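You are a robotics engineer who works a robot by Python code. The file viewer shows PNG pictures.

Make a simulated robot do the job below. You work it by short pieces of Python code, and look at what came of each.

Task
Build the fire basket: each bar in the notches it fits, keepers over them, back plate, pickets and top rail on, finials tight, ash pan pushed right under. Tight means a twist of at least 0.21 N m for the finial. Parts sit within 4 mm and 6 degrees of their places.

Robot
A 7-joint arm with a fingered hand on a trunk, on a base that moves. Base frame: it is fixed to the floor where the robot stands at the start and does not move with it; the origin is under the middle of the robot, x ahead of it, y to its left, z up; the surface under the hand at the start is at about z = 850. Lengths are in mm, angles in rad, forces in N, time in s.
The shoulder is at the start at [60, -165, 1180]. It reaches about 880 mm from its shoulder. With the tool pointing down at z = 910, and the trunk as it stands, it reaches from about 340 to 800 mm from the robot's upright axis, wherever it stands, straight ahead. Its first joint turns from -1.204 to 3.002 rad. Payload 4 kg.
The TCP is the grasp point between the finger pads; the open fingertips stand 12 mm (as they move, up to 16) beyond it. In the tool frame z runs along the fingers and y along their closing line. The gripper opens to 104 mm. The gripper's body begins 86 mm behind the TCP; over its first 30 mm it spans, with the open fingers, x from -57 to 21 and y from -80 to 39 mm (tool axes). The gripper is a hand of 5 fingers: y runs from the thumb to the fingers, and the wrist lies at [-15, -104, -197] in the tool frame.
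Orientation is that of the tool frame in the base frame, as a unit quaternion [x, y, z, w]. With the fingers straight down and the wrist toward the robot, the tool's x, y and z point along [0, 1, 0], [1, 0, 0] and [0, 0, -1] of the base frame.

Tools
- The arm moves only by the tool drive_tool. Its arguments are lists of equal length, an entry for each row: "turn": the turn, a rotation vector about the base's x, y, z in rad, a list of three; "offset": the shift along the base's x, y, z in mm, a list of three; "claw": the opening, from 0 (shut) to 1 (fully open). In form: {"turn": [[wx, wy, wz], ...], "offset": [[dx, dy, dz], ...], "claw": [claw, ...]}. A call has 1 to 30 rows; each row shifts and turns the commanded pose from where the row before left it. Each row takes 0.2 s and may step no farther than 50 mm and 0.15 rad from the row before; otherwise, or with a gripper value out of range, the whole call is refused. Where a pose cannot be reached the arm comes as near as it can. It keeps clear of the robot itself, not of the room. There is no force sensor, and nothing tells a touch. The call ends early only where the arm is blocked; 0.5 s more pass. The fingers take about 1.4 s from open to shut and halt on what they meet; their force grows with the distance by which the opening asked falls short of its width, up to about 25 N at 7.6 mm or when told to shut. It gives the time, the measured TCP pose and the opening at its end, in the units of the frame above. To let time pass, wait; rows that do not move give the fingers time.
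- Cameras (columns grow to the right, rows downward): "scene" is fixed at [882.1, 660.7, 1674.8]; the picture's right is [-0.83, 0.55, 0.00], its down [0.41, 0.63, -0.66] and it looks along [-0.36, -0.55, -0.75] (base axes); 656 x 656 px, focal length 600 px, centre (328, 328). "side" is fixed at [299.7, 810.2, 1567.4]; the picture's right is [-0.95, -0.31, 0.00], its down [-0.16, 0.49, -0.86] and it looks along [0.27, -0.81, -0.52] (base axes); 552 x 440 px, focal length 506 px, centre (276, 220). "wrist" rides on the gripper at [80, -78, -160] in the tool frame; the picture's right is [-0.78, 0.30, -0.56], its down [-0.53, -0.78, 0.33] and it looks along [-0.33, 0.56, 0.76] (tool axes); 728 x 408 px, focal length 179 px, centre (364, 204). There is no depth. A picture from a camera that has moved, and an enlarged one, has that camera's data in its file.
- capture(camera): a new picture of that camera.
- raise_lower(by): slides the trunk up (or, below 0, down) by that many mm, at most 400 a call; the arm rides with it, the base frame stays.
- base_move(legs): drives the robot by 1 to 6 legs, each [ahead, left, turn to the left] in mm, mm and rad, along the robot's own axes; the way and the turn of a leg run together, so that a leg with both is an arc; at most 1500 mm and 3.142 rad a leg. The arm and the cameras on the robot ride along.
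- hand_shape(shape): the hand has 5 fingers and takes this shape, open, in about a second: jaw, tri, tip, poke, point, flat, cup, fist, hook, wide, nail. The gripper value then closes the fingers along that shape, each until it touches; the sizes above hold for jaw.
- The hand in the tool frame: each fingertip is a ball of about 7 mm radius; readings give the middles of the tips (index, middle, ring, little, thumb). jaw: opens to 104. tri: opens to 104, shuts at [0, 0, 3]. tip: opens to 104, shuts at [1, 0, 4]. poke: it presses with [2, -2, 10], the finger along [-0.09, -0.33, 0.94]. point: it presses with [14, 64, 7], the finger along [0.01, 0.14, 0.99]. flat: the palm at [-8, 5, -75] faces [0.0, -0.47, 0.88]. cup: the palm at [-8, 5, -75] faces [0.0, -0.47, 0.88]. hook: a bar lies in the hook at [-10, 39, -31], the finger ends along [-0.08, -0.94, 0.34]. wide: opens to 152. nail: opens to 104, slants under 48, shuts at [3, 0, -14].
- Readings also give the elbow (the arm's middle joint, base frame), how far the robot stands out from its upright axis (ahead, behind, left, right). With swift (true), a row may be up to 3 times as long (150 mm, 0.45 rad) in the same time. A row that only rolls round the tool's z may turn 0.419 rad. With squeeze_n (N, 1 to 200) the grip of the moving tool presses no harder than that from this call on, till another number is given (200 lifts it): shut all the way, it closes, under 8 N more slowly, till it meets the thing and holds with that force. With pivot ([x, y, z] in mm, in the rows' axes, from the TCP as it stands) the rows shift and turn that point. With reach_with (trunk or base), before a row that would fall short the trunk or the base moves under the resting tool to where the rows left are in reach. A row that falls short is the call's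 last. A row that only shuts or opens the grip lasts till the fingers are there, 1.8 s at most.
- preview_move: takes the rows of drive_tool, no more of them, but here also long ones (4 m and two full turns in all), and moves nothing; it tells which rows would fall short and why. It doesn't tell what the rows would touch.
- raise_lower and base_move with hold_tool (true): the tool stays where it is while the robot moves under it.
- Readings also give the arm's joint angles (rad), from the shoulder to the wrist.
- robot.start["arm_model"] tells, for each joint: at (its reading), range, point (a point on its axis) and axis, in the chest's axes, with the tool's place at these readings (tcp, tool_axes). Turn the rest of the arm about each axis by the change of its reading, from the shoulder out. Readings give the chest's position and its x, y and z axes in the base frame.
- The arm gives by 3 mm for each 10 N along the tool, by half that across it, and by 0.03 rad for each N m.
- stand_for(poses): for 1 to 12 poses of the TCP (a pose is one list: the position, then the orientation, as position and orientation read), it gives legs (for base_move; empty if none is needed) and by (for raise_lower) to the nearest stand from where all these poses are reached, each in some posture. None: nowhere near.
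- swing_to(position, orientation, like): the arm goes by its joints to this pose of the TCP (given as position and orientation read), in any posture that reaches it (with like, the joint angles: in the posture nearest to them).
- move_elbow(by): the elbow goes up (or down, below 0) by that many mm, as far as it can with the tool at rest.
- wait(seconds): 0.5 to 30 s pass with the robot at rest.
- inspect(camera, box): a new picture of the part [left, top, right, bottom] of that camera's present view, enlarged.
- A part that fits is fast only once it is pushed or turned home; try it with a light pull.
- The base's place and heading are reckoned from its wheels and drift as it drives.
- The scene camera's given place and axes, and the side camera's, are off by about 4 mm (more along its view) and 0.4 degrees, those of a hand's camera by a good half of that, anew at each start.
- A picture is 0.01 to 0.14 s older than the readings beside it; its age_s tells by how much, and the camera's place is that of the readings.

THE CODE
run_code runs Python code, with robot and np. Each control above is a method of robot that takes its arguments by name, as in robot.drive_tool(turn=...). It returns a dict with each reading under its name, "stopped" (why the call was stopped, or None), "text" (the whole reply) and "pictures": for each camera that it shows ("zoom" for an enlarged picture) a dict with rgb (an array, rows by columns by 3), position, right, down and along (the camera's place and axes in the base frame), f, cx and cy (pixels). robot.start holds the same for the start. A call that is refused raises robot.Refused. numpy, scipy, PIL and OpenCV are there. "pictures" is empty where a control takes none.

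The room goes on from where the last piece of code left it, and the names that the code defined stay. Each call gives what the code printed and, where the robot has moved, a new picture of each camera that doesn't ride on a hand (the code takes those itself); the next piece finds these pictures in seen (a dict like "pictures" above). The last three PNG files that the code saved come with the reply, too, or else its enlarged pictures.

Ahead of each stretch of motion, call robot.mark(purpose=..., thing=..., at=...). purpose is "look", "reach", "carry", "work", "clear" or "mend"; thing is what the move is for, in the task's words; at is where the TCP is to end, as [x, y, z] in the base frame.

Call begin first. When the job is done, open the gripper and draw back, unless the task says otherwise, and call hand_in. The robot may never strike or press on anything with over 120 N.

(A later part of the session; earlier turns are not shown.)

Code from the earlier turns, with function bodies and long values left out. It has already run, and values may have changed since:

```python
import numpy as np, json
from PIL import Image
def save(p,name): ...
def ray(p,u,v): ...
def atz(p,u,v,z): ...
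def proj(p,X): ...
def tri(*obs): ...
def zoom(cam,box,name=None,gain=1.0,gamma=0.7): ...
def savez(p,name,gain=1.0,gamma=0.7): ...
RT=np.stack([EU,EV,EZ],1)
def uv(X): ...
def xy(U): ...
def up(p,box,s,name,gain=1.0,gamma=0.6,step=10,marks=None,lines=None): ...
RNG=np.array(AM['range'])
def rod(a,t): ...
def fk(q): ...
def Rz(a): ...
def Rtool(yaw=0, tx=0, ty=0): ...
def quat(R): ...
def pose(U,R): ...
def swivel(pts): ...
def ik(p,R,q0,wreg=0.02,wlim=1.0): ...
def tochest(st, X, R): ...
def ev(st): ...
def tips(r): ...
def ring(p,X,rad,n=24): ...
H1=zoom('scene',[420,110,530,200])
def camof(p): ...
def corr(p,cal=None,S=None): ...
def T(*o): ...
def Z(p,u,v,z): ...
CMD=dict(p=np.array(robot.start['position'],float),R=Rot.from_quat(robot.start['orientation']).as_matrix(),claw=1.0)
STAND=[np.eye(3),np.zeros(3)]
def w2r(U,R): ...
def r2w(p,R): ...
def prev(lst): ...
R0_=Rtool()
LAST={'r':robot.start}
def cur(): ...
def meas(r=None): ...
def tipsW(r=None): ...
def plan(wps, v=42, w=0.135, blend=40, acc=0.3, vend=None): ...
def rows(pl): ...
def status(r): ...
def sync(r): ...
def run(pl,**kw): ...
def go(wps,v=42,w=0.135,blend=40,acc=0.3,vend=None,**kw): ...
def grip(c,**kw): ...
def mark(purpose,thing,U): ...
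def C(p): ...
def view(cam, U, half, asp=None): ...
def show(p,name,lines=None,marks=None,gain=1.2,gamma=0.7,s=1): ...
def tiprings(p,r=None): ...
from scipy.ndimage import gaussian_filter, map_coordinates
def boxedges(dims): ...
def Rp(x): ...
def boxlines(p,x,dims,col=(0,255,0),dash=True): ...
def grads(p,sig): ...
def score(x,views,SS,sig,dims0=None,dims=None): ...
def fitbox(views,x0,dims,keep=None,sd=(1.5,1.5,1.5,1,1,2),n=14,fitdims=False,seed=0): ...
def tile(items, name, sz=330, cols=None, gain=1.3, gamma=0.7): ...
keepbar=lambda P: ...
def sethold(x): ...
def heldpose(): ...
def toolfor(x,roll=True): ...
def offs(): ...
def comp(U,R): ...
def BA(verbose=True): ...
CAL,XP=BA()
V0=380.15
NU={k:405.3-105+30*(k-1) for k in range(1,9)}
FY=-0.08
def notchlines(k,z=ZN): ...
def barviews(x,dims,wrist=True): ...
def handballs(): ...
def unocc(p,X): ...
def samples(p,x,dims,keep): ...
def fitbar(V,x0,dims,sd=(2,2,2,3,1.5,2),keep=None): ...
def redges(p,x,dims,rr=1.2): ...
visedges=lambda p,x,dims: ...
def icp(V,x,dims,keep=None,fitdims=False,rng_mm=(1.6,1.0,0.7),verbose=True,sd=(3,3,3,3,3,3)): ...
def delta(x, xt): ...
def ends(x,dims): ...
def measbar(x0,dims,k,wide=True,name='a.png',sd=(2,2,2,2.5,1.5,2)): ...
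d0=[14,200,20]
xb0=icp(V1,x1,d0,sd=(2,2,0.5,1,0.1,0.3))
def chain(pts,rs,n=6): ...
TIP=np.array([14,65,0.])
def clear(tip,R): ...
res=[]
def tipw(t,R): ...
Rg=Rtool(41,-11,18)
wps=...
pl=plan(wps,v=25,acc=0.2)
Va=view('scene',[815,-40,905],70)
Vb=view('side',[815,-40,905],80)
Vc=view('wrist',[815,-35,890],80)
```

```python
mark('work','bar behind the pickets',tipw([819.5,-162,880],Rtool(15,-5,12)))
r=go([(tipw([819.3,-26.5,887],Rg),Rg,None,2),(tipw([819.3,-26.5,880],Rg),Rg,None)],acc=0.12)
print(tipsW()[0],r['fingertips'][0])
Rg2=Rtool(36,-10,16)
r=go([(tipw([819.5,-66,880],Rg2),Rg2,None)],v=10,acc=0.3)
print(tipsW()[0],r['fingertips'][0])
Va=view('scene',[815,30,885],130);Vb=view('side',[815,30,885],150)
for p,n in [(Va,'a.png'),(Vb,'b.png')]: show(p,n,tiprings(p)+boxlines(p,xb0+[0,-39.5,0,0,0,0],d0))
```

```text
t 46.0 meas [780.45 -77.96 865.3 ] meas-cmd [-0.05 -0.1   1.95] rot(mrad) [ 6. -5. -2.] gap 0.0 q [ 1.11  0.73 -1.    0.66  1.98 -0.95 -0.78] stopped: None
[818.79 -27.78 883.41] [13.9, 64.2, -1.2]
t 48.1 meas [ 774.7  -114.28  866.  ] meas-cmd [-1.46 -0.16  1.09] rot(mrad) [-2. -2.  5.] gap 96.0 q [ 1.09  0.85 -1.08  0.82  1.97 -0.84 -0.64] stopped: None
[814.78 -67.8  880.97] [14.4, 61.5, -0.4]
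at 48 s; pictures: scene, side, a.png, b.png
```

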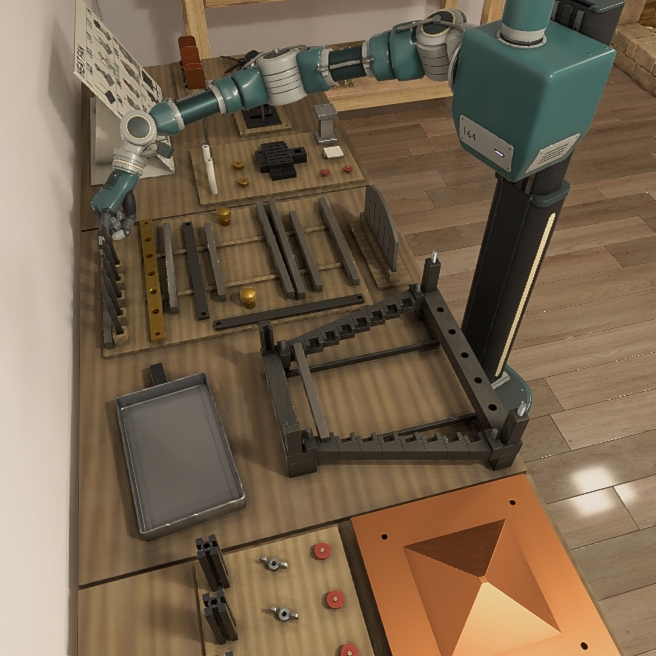

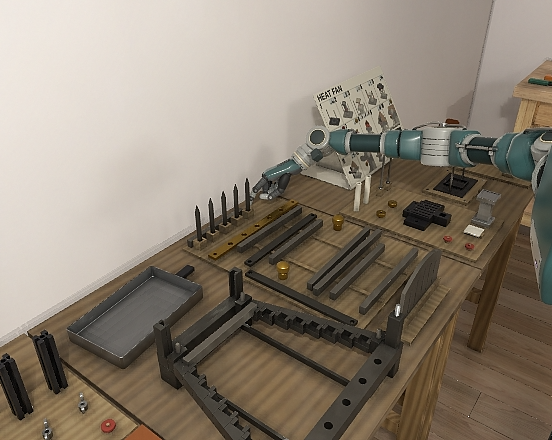

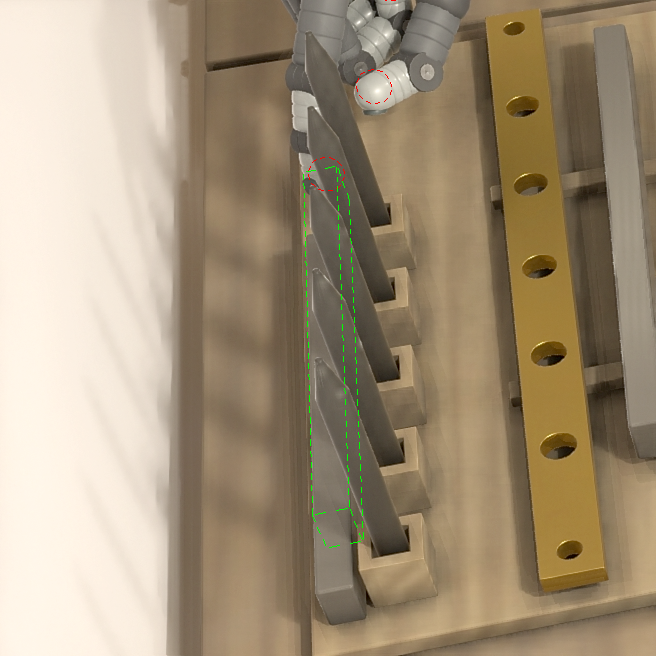

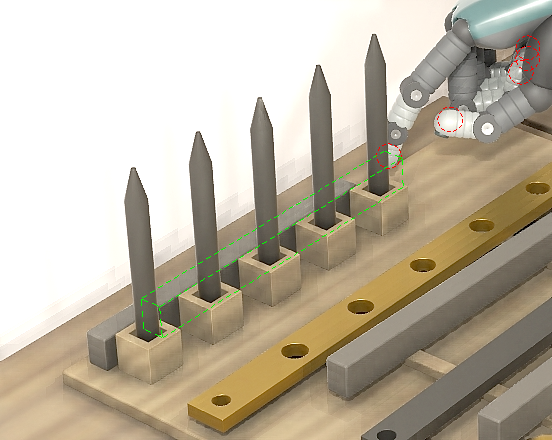

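```python
V1,E1_=barviews(xb0,d0,False);xb0=icp(V1,xb0,d0,sd=(2,3,0.5,1,0.1,0.3))
Rg=Rtool(44,-10,14)
print({k:round(float(v)) for k,v in clear(np.array([820,-24,876]),Rg).items()})
mark('mend','bar behind the pickets',tipw([820.5,-45,874],Rg))
r=go([(tipw([820.5,-52,893],Rg),Rg,None,10),(tipw([820.5,-24.5,891],Rg),Rg,None,5),(tipw([820.5,-24.5,874.5],Rg),Rg,None)],v=16,acc=0.3)
print(tipsW()[0],r['fingertips'][0])
Vb=view('side',[815,-30,885],60);show(Vb,'c.png',tiprings(Vb)+boxlines(Vb,xb0,d0))
r=go([(tipw([820.5,-40,874.5],Rg),Rg,None)],v=5,acc=0.4)
print(tipsW()[0],r['fingertips'][0])
Va=view('scene',[815,60,885],130);Vb=view('side',[815,60,885],150)
for p,n in [(Va,'a.png'),(Vb,'b.png')]: show(p,n,tiprings(p)+boxlines(p,xb0,d0))
```

```text
icp [818.25  63.53 868.11  -0.14   0.05  -0.05]  n 107 med 0.3 out 3
{'picket': -1, 'wall': 23, 'tray': 10, 'rail': 34, 'holder': 5, 'reach': 12, 'board': 74}
t 50.1 meas [784.12 -78.21 866.3 ] meas-cmd [-0.19  0.12  6.42] rot(mrad) [16. -8. -5.] gap 0.0 q [ 1.14  0.72 -1.04  0.64  1.97 -0.95 -0.82] stopped: None
[819.78 -24.5  882.97] [14.9, 64.9, -0.7]
t 51.7 meas [783.83 -91.18 866.2 ] meas-cmd [-0.48  2.65  6.32] rot(mrad) [17. -8. -3.] gap 0.0 q [ 1.14  0.73 -1.03  0.62  1.98 -0.97 -0.85] stopped: None
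[820.9  -39.41 881.24] [12.1, 64.3, 0.2]
at 52 s; pictures: scene, side, c.png, a.png, b.png
```

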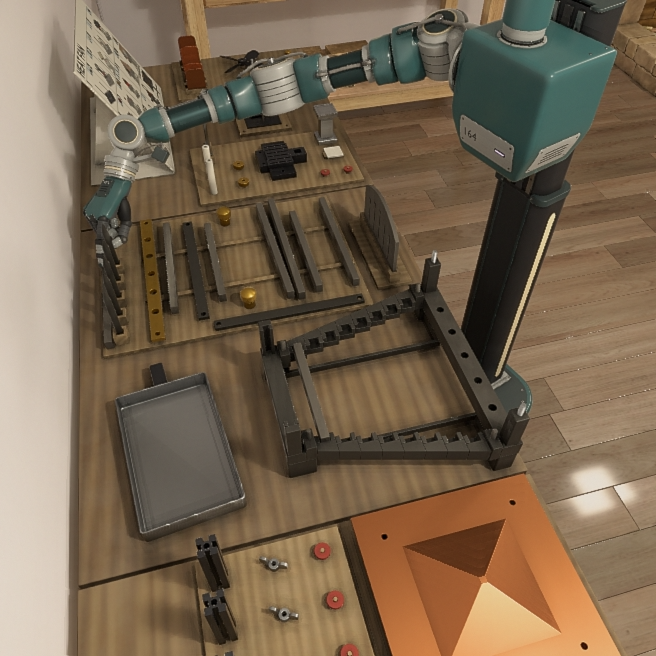

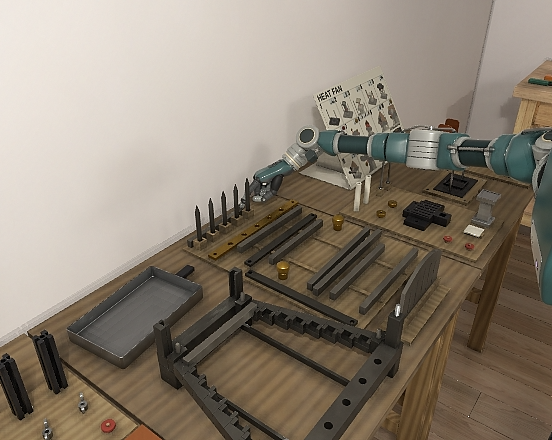

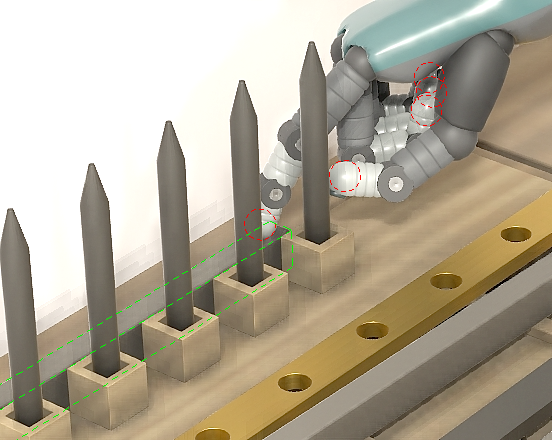

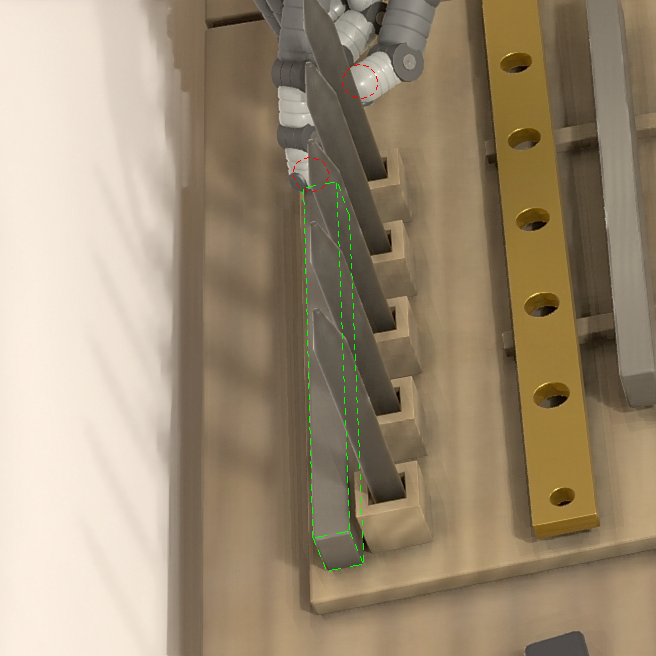

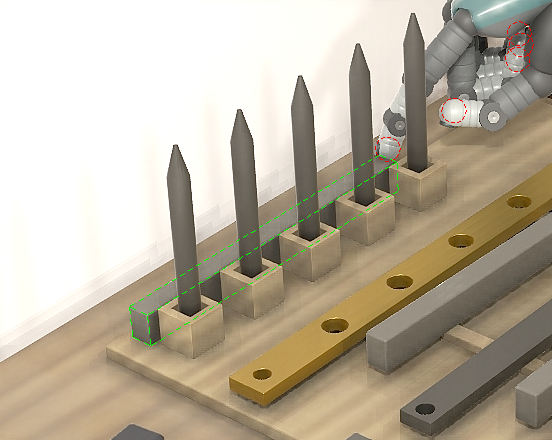

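```python
def stretch(p,name,lo=None,hi=None,mask=None,s=1,sig=1.0):
    a=np.asarray(p['rgb']).astype(float).mean(2);a=gaussian_filter(a,sig)
    b=a-gaussian_filter(a,40)*0.0
    lo=np.percentile(b[b>140],2) if lo is None else lo;hi=np.percentile(b[b>140],98) if hi is None else hi
    im=Image.fromarray((np.clip((b-lo)/(hi-lo),0,1)*255).astype(np.uint8));im=im.resize((int(im.width*s),int(im.height*s)));im.save(name);print(lo,hi)
Pa=C(robot.inspect(camera='scene',box=[0,0,330,330])['pictures']['zoom']);Pb=C(robot.inspect(camera='side',box=[130,20,430,260])['pictures']['zoom'])
stretch(Pa,'a.png');stretch(Pb,'b.png',s=1.3)
Pc=C(robot.capture(camera='wrist')['pictures']['wrist']);show(Pc,'c.png',gain=1,gamma=1)
```

```text
142.36677324783494 198.22138927543747
143.2792933501325 220.9131675221546
at 52 s; pictures: a.png, b.png, c.png
```

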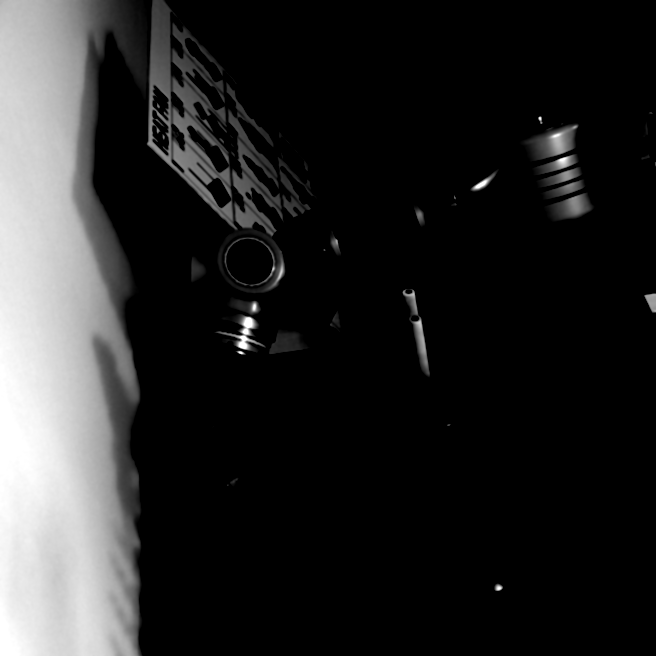

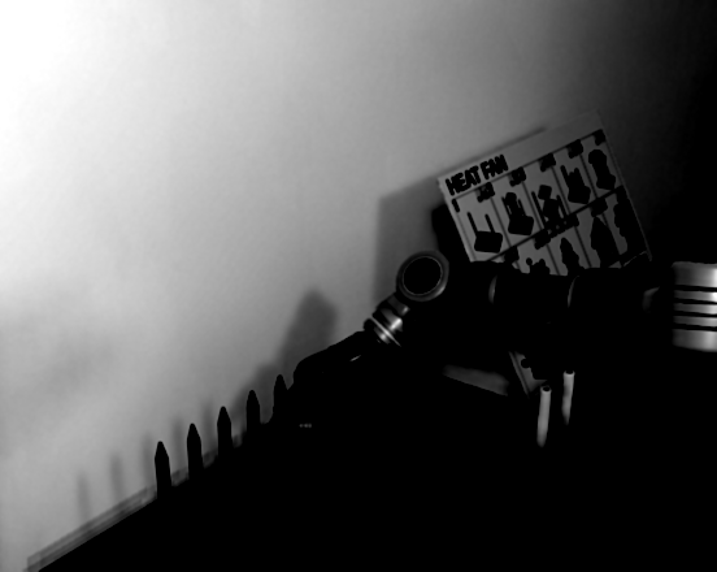

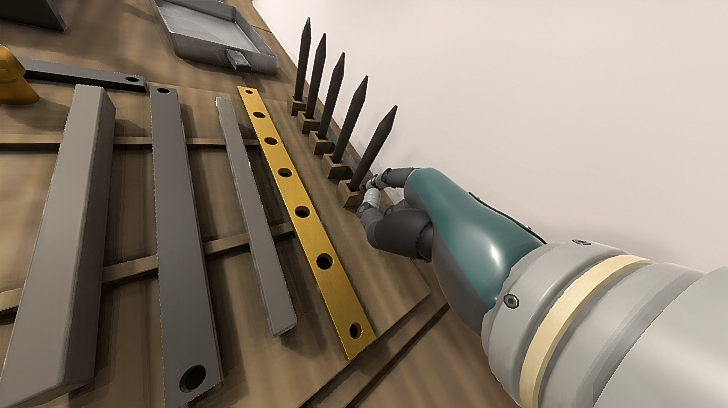

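```python
for a,b in [((75,203),(379,200)),((93,185),(432,211)),((97,335),(315,287))]:
    X,e=tri((Pa,*a),(Pb,b[0]/1.3,b[1]/1.3));print(uv(X),e)
```

```text
[ 892.51 -350.26 1068.39] [3.69, 3.69]
[ 895.7  -481.43 1020.03] [1.42, 1.42]
[ 890.02 -215.65  996.88] [1.98, 1.98]
at 52 s; pictures: none, as the robot has not moved
```

```python
print((RT.T@Rtool(0,14,0))[:,2])
def evs(st,TESTS):
    out=[]
    for n,U,R,zc in TESTS:
        p,Rc=tochest(list(st)+[zc],xy(U),R); q,e,er,pts=ik(p,Rc,np.array([1.5,0.4,-1.7,1.6,0.9,-1.3,1.5]))
        m=np.minimum(q-RNG[:,0],RNG[:,1]-q);d=np.linalg.norm(pts[5]-pts[1])
        out.append('%s:%d/%.2f(j%d)%s'%(n,d,m.min(),m.argmin()+1,'!%d'%e if e>1 else ''))
    print(st,' '.join(out))
TS=[('b0',[818,78,876],Rtool(0,14,5),1180),('b0up',[818,78,1000],Rtool(0,14,5),1180),('b7',[358,0,883],R0_,1400),('b7up',[358,40,960],R0_,1400),('n1',[300,380,925],R0_,1400),('n1up',[300,380,980],R0_,1400),('n6',[450,380,925],R0_,1400),('plate',[281,36,965],R0_,1415),('plateup',[281,36,1000],R0_,1415),('plateP',[555,380,1060],R0_,1415),('pick1',[797,147,950],Rtool(18),1400),('hole1',[253,276,1000],Rtool(18),1400),('hole5',[253,484,1000],Rtool(40),1400),('rail',[253,380,1040],R0_,1400),('finL',[253,539,1020],Rtool(60),1400),('finR',[253,221,1020],Rtool(60),1400),('kL',[405,500,930],Rtool(75),1400)]
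for st in [(45,60,18.55),(30,60,25),(30,90,18.55),(20,60,30),(45,30,25),(20,110,18.55),(0,60,35)]: evs(st,TS)
```

```text
[-0.24  0.   -0.97]
(45, 60, 18.55) b0:630/0.70(j4) b0up:624/0.71(j6) b7:341/0.33(j4) b7up:282/0.13(j4) n1:524/0.18(j2) n1up:497/0.12(j2) n6:557/0.31(j2) plate:272/0.10(j4) plateup:242/0.00(j4)!1 plateP:556/0.37(j2) pick1:631/0.69(j4) hole1:367/0.23(j2) hole5:524/0.07(j2) rail:471/0.00(j2) finL:552/0.00(j2) finR:278/0.12(j4) kL:596/0.22(j2)
(30, 60, 25) b0:628/0.72(j4) b0up:622/0.71(j6) b7:339/0.33(j4) b7up:278/0.12(j4) n1:513/0.25(j2) n1up:485/0.21(j2) n6:546/0.41(j2) plate:268/0.08(j4) plateup:242/0.00(j4)!6 plateP:546/0.52(j2) pick1:627/0.72(j4) hole1:357/0.30(j2) hole5:512/0.18(j2) rail:459/0.09(j2) finL:541/0.13(j2) finR:269/0.09(j4) kL:586/0.34(j2)
(30, 90, 18.55) b0:639/0.59(j4) b0up:634/0.66(j4) b7:341/0.34(j4) b7up:278/0.12(j4) n1:500/0.24(j2) n1up:472/0.19(j2) n6:539/0.37(j2) plate:264/0.07(j4) plateup:242/0.00(j4)!9 plateP:541/0.47(j2) pick1:636/0.63(j4) hole1:343/0.28(j6) hole5:498/0.17(j2) rail:443/0.05(j2) finL:527/0.10(j2) finR:261/0.06(j4) kL:579/0.32(j2)
(20, 60, 30) b0:626/0.74(j4) b0up:620/0.71(j6) b7:337/0.32(j4) b7up:274/0.11(j4) n1:504/0.31(j2) n1up:476/0.29(j2) n6:538/0.51(j2) plate:264/0.07(j4) plateup:242/0.00(j4)!9 plateP:537/0.58(j6) pick1:624/0.75(j4) hole1:348/0.33(j6) hole5:502/0.28(j2) rail:448/0.18(j2) finL:530/0.23(j2) finR:261/0.06(j4) kL:577/0.44(j2)
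(45, 30, 25) b0:619/0.80(j4) b0up:614/0.70(j6) b7:340/0.33(j4) b7up:284/0.14(j4) n1:537/0.18(j2) n1up:511/0.14(j2) n6:565/0.33(j2) plate:278/0.12(j4) plateup:246/0.01(j4) plateP:562/0.43(j2) pick1:623/0.77(j4) hole1:382/0.25(j2) hole5:539/0.08(j2) rail:487/0.02(j2) finL:567/0.02(j2) finR:288/0.15(j4) kL:604/0.25(j2)
(20, 110, 18.55) b0:647/0.50(j4) b0up:641/0.57(j4) b7:344/0.34(j4) b7up:278/0.12(j4) n1:485/0.28(j2) n1up:456/0.24(j2) n6:528/0.43(j2) plate:262/0.06(j4) plateup:242/0.00(j4)!13 plateP:532/0.53(j2) pick1:641/0.58(j4) hole1:328/0.29(j4) hole5:481/0.23(j2) rail:425/0.10(j2) finL:510/0.17(j2) finR:252/0.03(j4) kL:568/0.35(j2)
(0, 60, 35) b0:634/0.65(j4) b0up:629/0.71(j4) b7:339/0.33(j4) b7up:275/0.11(j4) n1:495/0.35(j6) n1up:466/0.35(j6) n6:532/0.57(j6) plate:262/0.07(j4) plateup:242/0.00(j4)!12 plateP:534/0.60(j6) pick1:631/0.69(j4) hole1:338/0.31(j6) hole5:492/0.36(j2) rail:437/0.29(j2) finL:520/0.34(j2) finR:256/0.04(j4) kL:572/0.57(j2)
at 52 s; pictures: none, as the robot has not moved
```

```python
mark('mend','bar behind the pickets',[769,85,1030])
Rpre=Rtool(-11.45,10,3)
r=go([(tipw([820,-52,900],Rg),Rg,None,12),(tipw([815,-75,985],Rtool(20,0,10)),Rtool(20,0,10),None,40),([745,-120,1035],Rpre,None)],v=35)
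r=robot.hand_shape(shape='jaw');LAST['r']=r;CMD['claw']=1.0
mark('reach','bar behind the pickets',[818,78,876])
r=robot.base_move(legs=[[36.3,44.0,0.2]]);print(r['text']);sync(r)
print(meas()[0])
```

```text
t 54.6 meas [ 744.23 -119.65 1036.7 ] meas-cmd [-0.77  0.35  1.7 ] rot(mrad) [ 0.  1. -2.] gap 96.0 q [ 1.63  0.9  -1.45  1.23  1.22 -1.4   0.88] stopped: None
clock: 57.4
position: [754.7, -165.0, 1036.3]
orientation: [0.81, 0.579, -0.029, -0.087]
finger_gap: 97.0
shape: jaw
fingertips: [[6.0, 58.5, 3.3], [-10.3, 59.1, 4.4], [-27.2, 59.8, -0.1], [-43.5, 57.3, -19.1], [0.7, -58.7, 2.0]]
joint angles: [1.63, 0.897, -1.447, 1.232, 1.218, -1.396, 0.883]
elbow: [396.4, -308.1, 1195.8]
trunk travel left (down, up): [-676.0, 234.0]
robot x, y, heading: [30.0, 48.2, 0.199]
stands out: [736.0, 240.0, 240.0, 490.0]
chest position: [35.5, 43.1, 1181.4]
chest axes: [[0.9803, 0.1976, -0.0028], [-0.1975, 0.9803, 0.0036], [0.0035, -0.0029, 1.0]]
[ 767.98   83.67 1036.3 ]
at 58 s; pictures: scene, side
```

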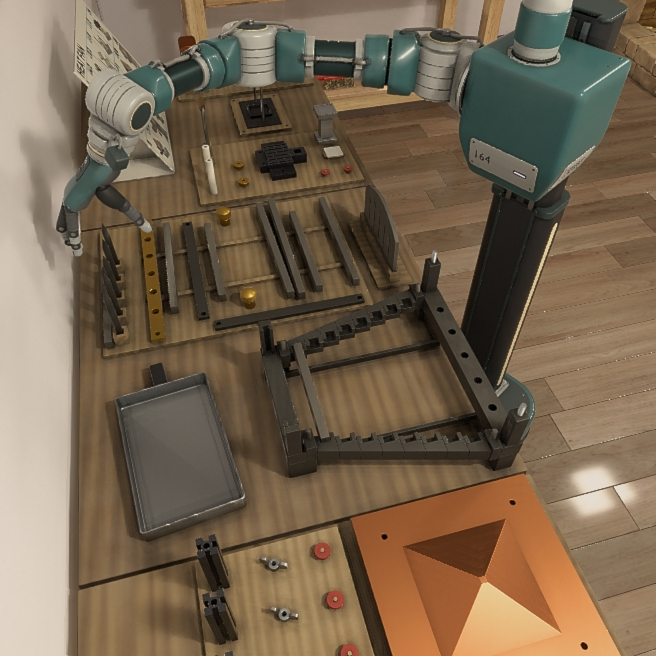

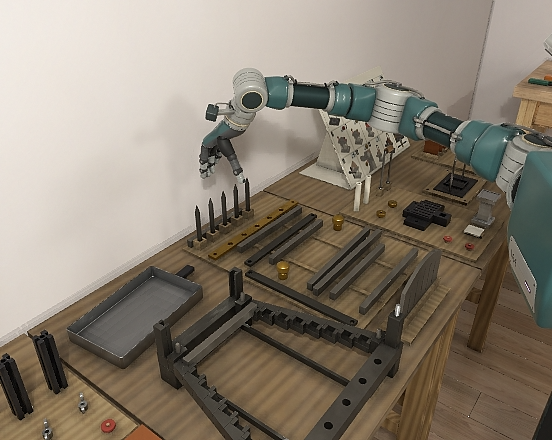

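```python
def chestT(r): return np.array(r['chest axes']).T,np.array(r['chest position'])
def atx(p,u,v,x_):
    o,d=ray(p,u,v);return o+d*(x_-o[0])/d[0]
Rc0,pc0=chestT(robot.start)
SCR=np.array([Rc0.T@(atx(corr(H1),*a,114)-pc0) for a in [(548,297),(536,413)]]);print(SCR)
def chestpts(r): 
    Rc,pc=chestT(r);return np.array([STAND[0]@(Rc@s+pc)+STAND[1] for s in SCR])
U,R=meas();SW=np.array([14.93,-58.47,-130.06])
Ca=view('scene',uv(chestpts(r).mean(0)),50);show(Ca,'a.png',None,list(chestpts(r)));print(proj(Ca,chestpts(r)))
Va=view('scene',U+[0,0,50],110);Vb=view('side',U+[0,0,50],130)
sw=xy(U+RT.T@R@SW)
show(Va,'b.png',tiprings(Va),[sw]);show(Vb,'c.png',tiprings(Vb),[sw],s=1.5)
print(proj(Va,xy(tipsW()[[0,4]])),proj(Va,sw),proj(Vb,xy(tipsW()[[0,4]]))*1.5,proj(Vb,sw)*1.5)
```

```text
[[ 111.94   79.7   -75.54]
 [ 112.     86.14 -110.8 ]]
[[332.75 270.18]
 [320.52 387.6 ]]
[[210.73 509.88]
 [533.45 397.19]] [364.6   94.62] [[283.08 469.  ]
 [559.4  500.12]] [468.37  89.43]
at 61 s; pictures: a.png, b.png, c.png
```

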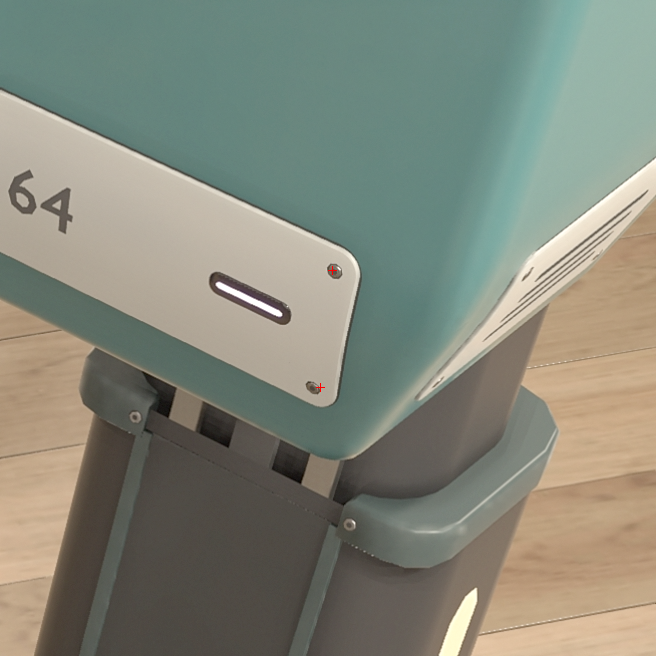

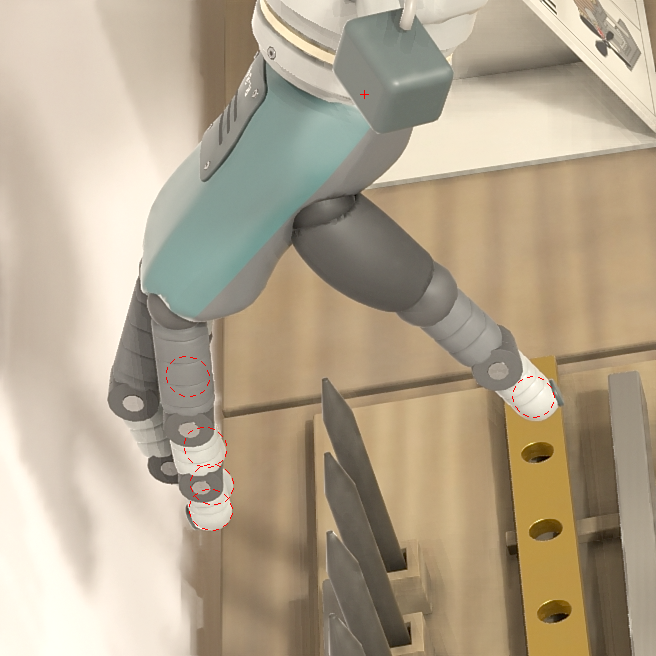

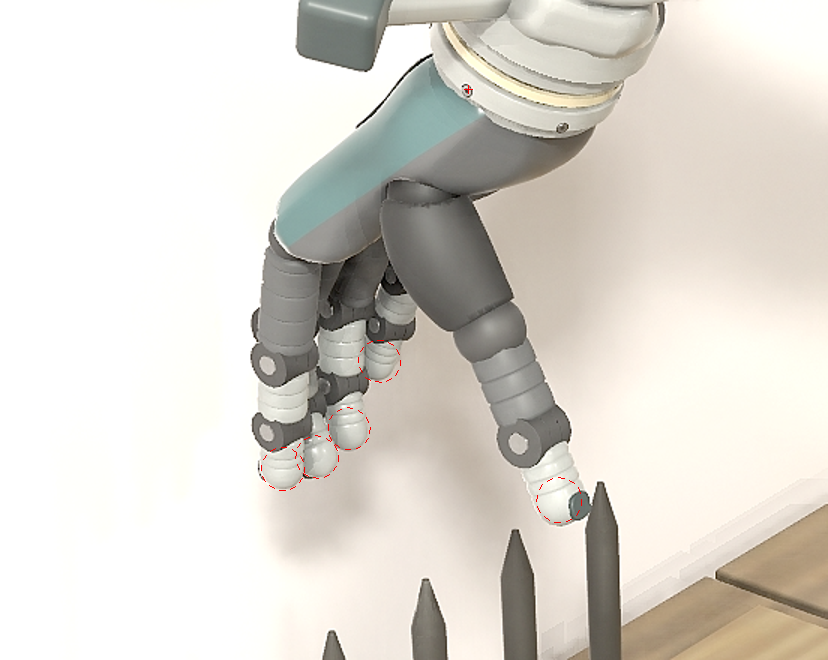

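```python
KP=[XP[k] for k in ['rn','r0','r1','r2','r3','r4','rf','p0','p1','p2','p3','p4','k1n','k2b','k1f']]
Wa=view('wrist',[750,110,900],150);show(Wa,'a.png',None,KP);print(proj(Wa,np.array(KP)).round())
Wb=C(robot.capture(camera='wrist')['pictures']['wrist']);show(Wb,'b.png',None,KP+[XP[k] for k in ['BR','BL','SR','SL','h1','h5']],s=1.5)
```

```text
[[222. 184.]
 [342. 241.]
 [444. 290.]
 [537. 333.]
 [622. 374.]
 [700. 410.]
 [776. 446.]
 [380.  18.]
 [497.  86.]
 [600. 147.]
 [694. 202.]
 [781. 252.]
 [158. 419.]
 [ 50. 459.]
 [691. 611.]]
at 63 s; pictures: a.png, b.png
```

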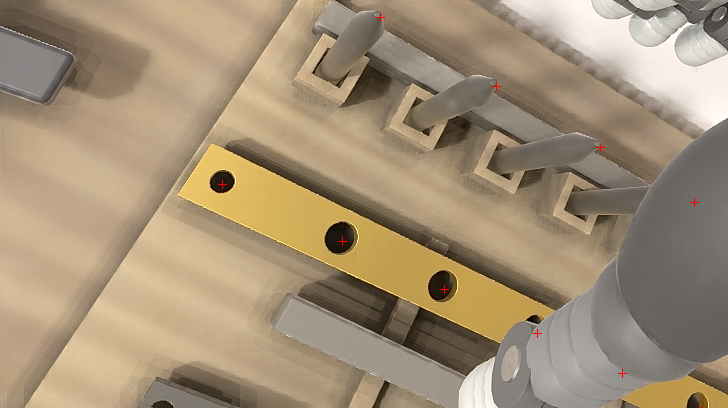

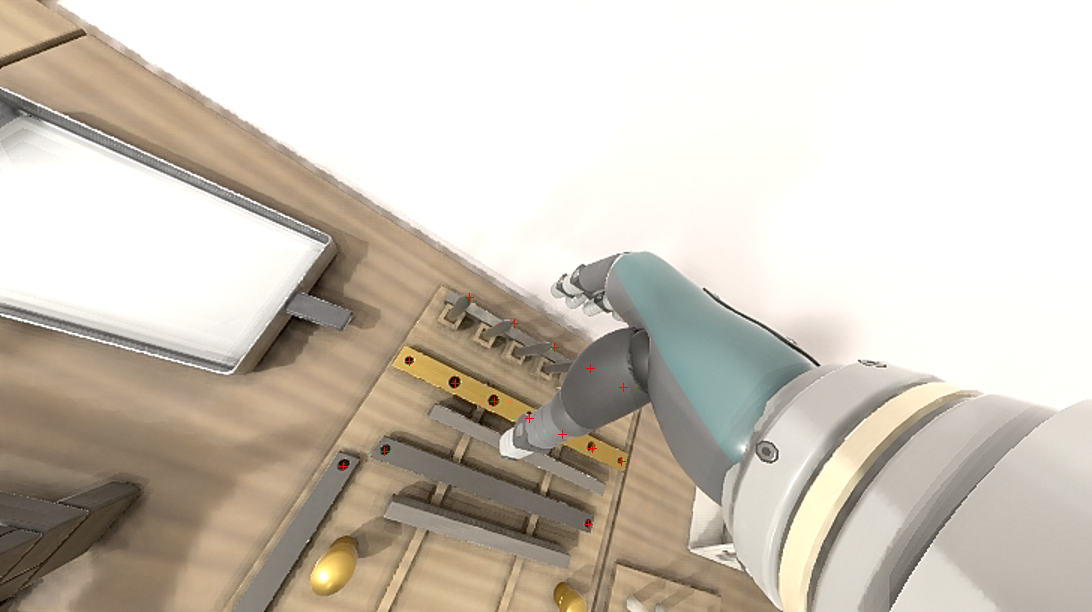

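```python
RA=Rtool(0,14,0)
r=go([([816,77.3,1005],RA,0.3,25),([818.8,77.3,970],RA,0.23,15),([818.8,77.3,903],RA,0.23)],v=25,acc=0.25)
print(tipsW())
Va=view('scene',[815,77,930],110);Vb=view('side',[815,77,930],110);Vc=view('wrist',[805,77,915],100)
show(Va,'a.png',tiprings(Va));show(Vb,'b.png',tiprings(Vb),[XP['p%d'%i] for i in range(5)],s=1.4);show(Vc,'c.png',tiprings(Vc))
```

```text
t 67.8 meas [819.98  77.38 903.3 ] meas-cmd [1.18 0.08 0.3 ] rot(mrad) [-1.  3. -4.] gap 23.4 q [ 1.44  0.7  -1.48  0.77  1.25 -1.18  0.66] stopped: None
[[836.75  82.81 895.67]
 [837.02  65.31 894.98]
 [838.57  50.21 897.68]
 [844.08  34.09 909.58]
 [799.78  76.76 905.4 ]]
at 68 s; pictures: scene, side, a.png, b.png, c.png
```

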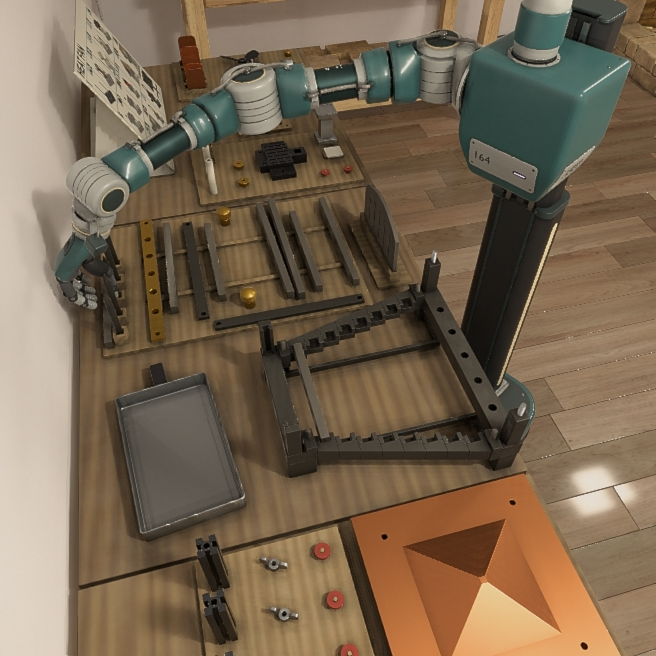

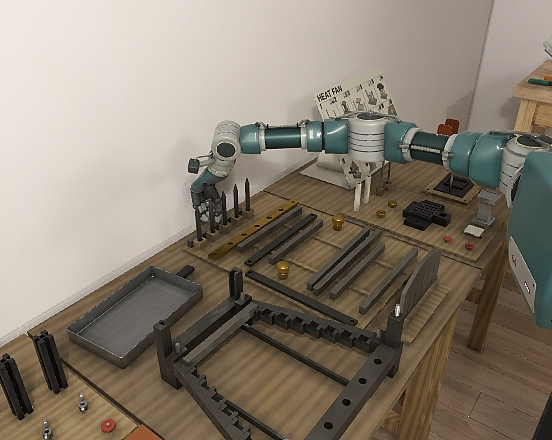

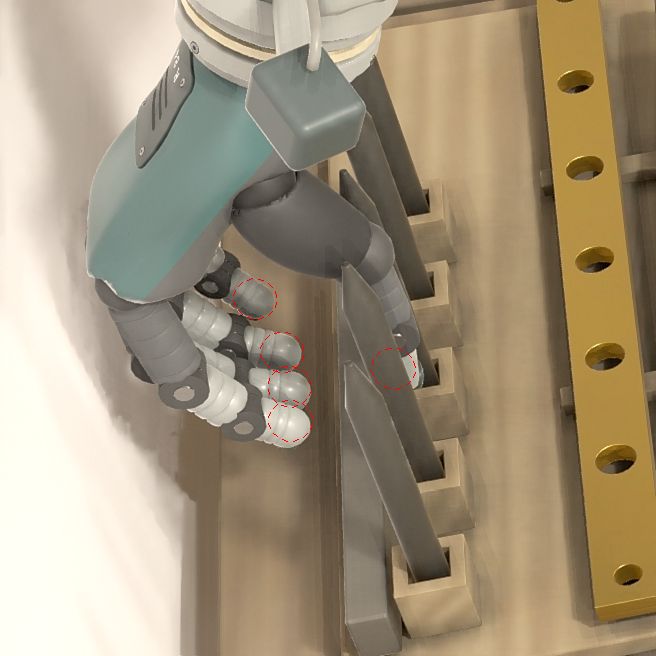

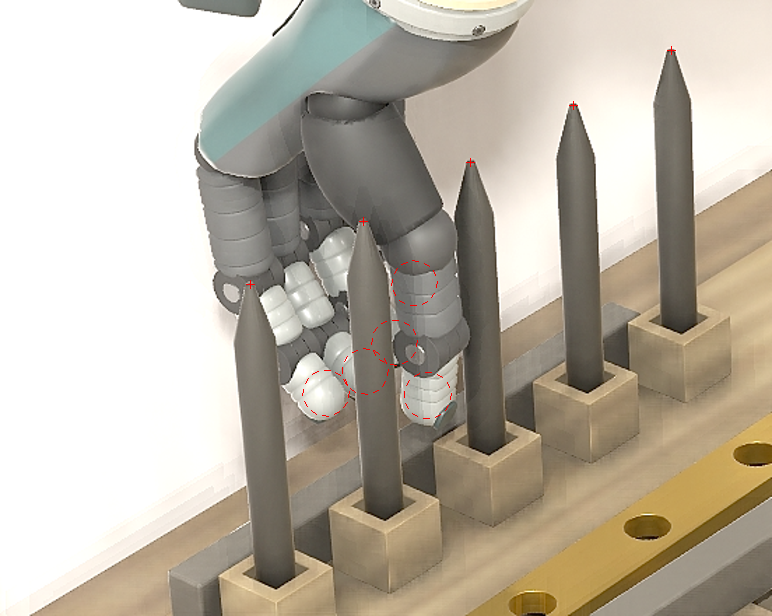

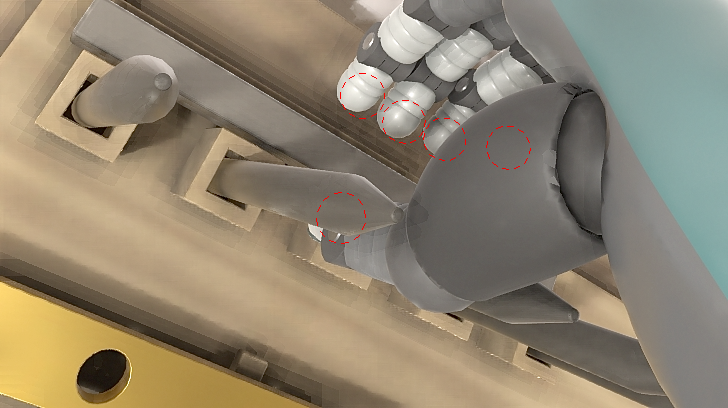

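```python
r=go([([818.0,77.5,874.0],RA,0.23)],v=10,acc=0.25)
print(tipsW())
U,R=meas()
if U[2]<877:
    r=grip(0.0,squeeze_n=16);print(r['fingertips']);print(tipsW())
Va=view('scene',[815,77,910],120);Vb=view('side',[815,77,920],110);Vc=view('wrist',[805,77,890],100)
show(Va,'a.png',tiprings(Va)+boxlines(Va,xb0,d0));show(Vb,'b.png',tiprings(Vb)+boxlines(Vb,xb0,d0),[XP['p%d'%i] for i in range(5)],s=1.4);show(Vc,'c.png',tiprings(Vc))
```

```text
t 70.4 meas [818.05  77.79 874.2 ] meas-cmd [0.05 0.29 0.2 ] rot(mrad) [-1.  3. -4.] gap 23.4 q [ 1.39  0.68 -1.48  0.75  1.24 -1.13  0.67] stopped: None
[[834.82  83.22 866.57]
 [835.09  65.72 865.88]
 [836.64  50.61 868.58]
 [842.15  34.5  880.48]
 [797.85  77.17 876.3 ]]
t 71.7 meas [818.31  77.98 874.3 ] meas-cmd [0.31 0.48 0.3 ] rot(mrad) [-1. -2. -1.] gap 12.9 q [ 1.39  0.69 -1.48  0.76  1.24 -1.13  0.67] stopped: None
[[6.3, 13.0, 4.0], [-10.7, 13.1, 2.4], [-28.1, 11.1, 1.1], [-43.2, 10.7, -12.8], [0.8, -13.6, 3.0]]
[[829.97  84.26 867.29]
 [830.43  67.26 868.83]
 [828.79  49.87 870.59]
 [831.72  34.78 884.2 ]
 [804.38  78.8  874.66]]
at 72 s; pictures: scene, side, a.png, b.png, c.png
```

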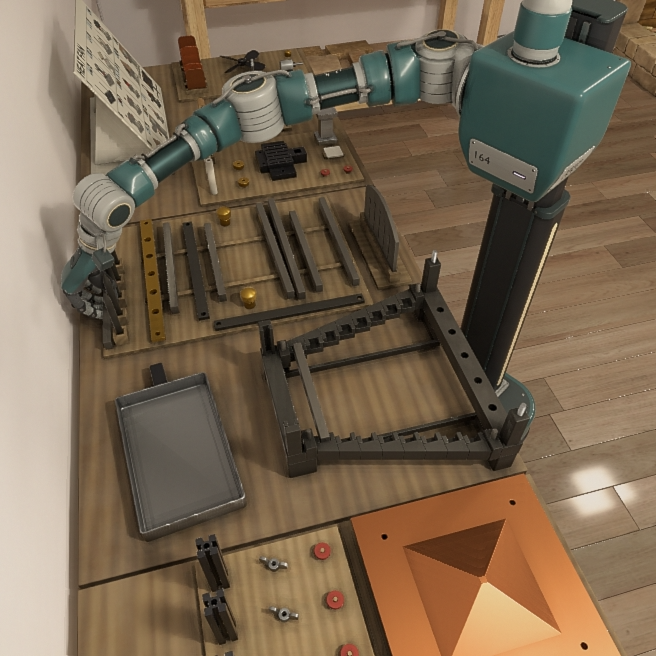

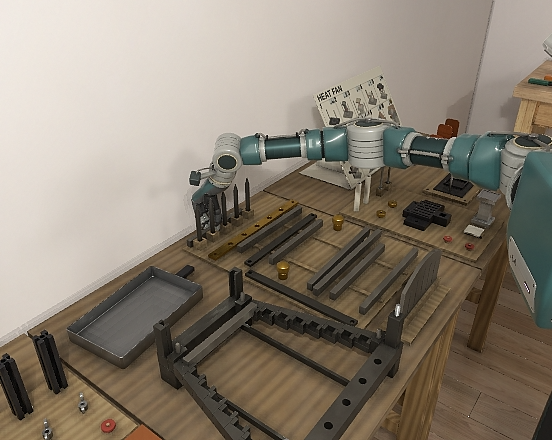

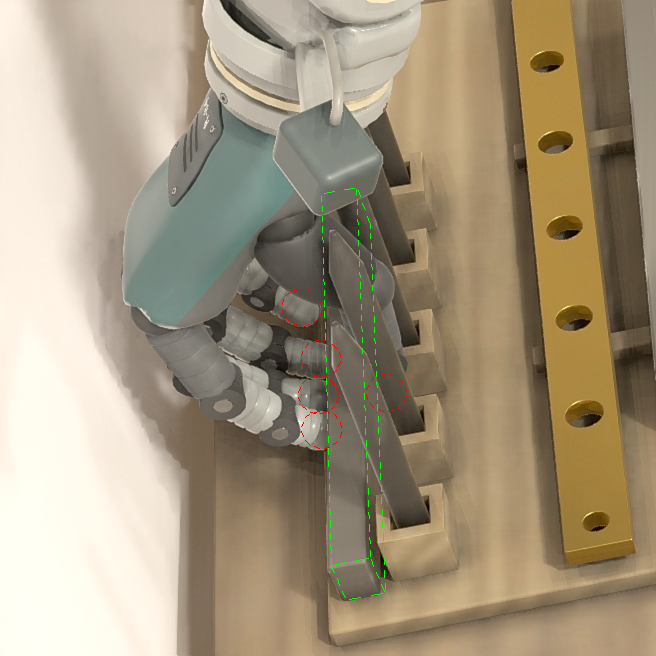

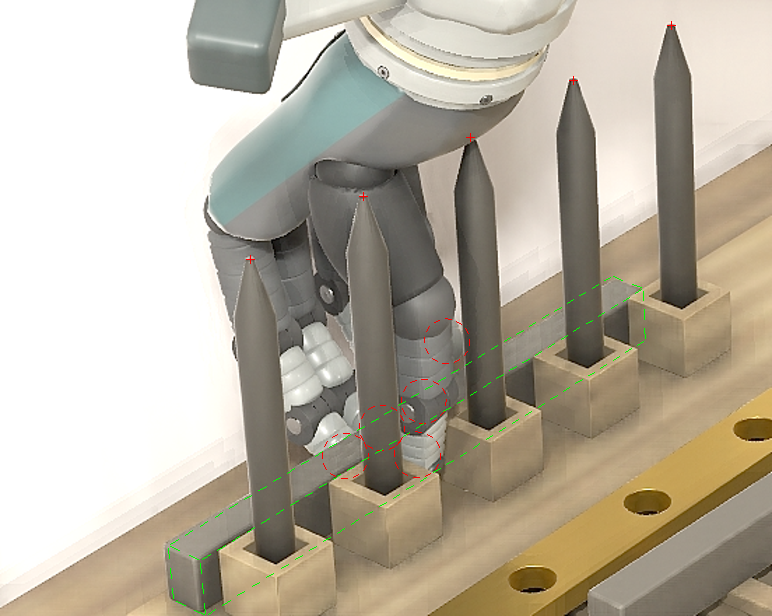

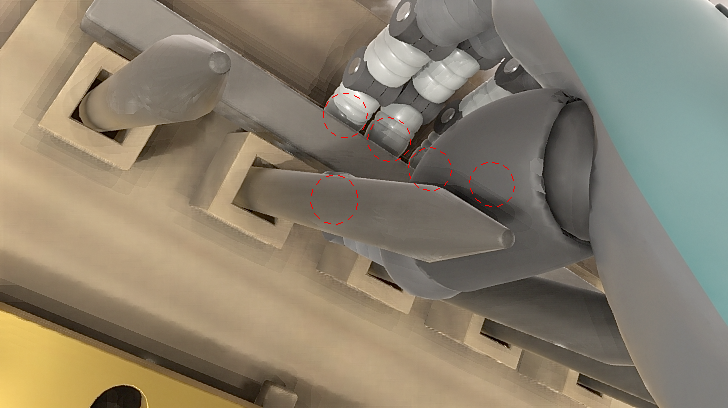

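```python
sethold(xb0)
mark('carry','bar',[NU[7],V0+14,925])
r=go([([818.5,77.5,882],RA,0,4),([821.5,77.5,908],Rtool(2,13,0),0)],v=14,acc=0.25)
print(r['fingertips'])
x=measbar(heldpose(),d0,0,sd=(3,2,3,3,2,8))
Vb=view('side',[815,77,920],130);show(Vb,'b.png',boxlines(Vb,x,d0),[XP['p%d'%i] for i in range(5)],s=1.4)
```

```text
in hand [-14.45   1.45   6.03]
t 73.8 meas [820.39  77.1  908.3 ] meas-cmd [-1.11 -0.4   0.3 ] rot(mrad) [-3.  2. -7.] gap 11.5 q [ 1.44  0.71 -1.46  0.8   1.23 -1.17  0.63] stopped: None
[[5.9, 13.3, 4.5], [-10.7, 13.1, 2.4], [-27.2, 10.0, -0.1], [-42.3, 9.4, -12.3], [1.6, -10.8, 2.4]]
fit [821.94  65.98 899.7   -4.74   6.78   8.01] score 59.8 of 130 others [(52.4, 7.0), (48.4, 5.9), (33.8, 20.5), (33.4, 13.9), (32.1, 20.8)]
icp [820.67  64.81 900.02  -5.84   6.     9.56]  n 101 med 0.52 out 3
left end [829.24 164.94 900.67] right end [809.   -32.93 879.76]
at 74 s; pictures: scene, side, a.png, b.png
```

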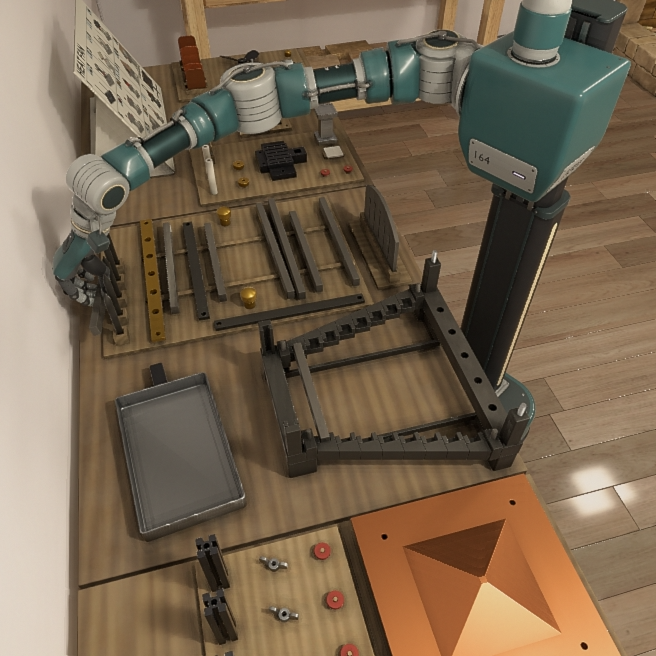

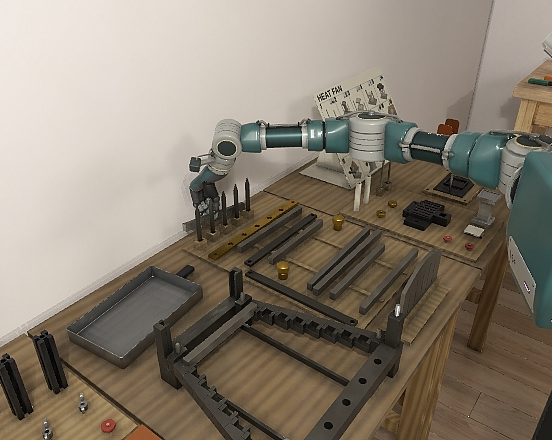

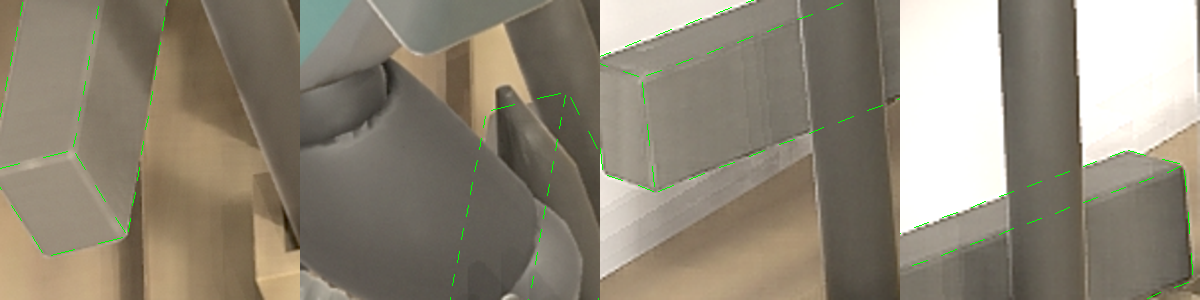

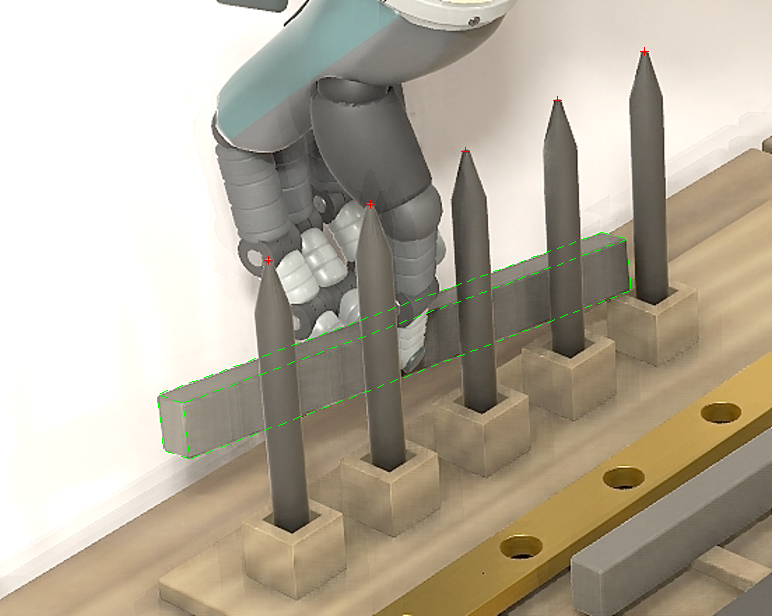

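```python
sethold(x)
U1,R1=delta(x,np.array([825,64,925,0.5,4,4]))
U2,R2=delta(x,np.array([825,64,1018,0,0,0]))
Uh,Rh=delta(x,np.array([NU[7],V0,938,FY,0,0]));print(U1,U2,Uh)
r=go([(U1,R1,0,15),(U2,R2,0,25),([Uh[0]+30,Uh[1]-20,1035],Rh,0,60),(Uh+[0,0,30],Rh,0,25),(Uh,Rh,0)],v=36,acc=0.2,squeeze_n=22)
print(r['fingertips'])
x=measbar(heldpose(),d0,7,sd=(3,3,3,3,3,5))
Vb=view('side',[797,55,920],130);show(Vb,'b.png',None,[XP['p%d'%i] for i in range(5)])
```

```text
in hand [-12.27   1.81   8.11]
[823.79  76.97 932.46] [ 823.45   77.47 1024.44] [478.77 393.62 944.44]
t 79.5 meas [478.67 395.11 945.8 ] meas-cmd [-0.09  1.48  1.36] rot(mrad) [1. 1. 2.] gap 9.1 q [ 1.53  0.16 -1.61  1.5   0.98 -1.73  1.68] stopped: None
[[5.8, 13.2, 4.0], [-11.2, 11.4, 3.0], [-27.3, 7.9, 0.0], [-42.3, 9.4, -12.3], [0.1, -11.1, 1.6]]
fit [479.57 379.95 935.46   1.2   11.5    1.96] score 48.9 of 84 others [(31.4, 20.4), (24.2, 14.5), (22.9, 27.2), (22.8, 28.0), (22.7, 35.2)]
icp [479.49 380.05 935.59   1.05  11.34   3.21]  n 79 med 0.53 out 1
left end [477.1  480.04 945.46] right end [480.69 283.97 906.14]
at 80 s; pictures: scene, side, a.png, b.png
```

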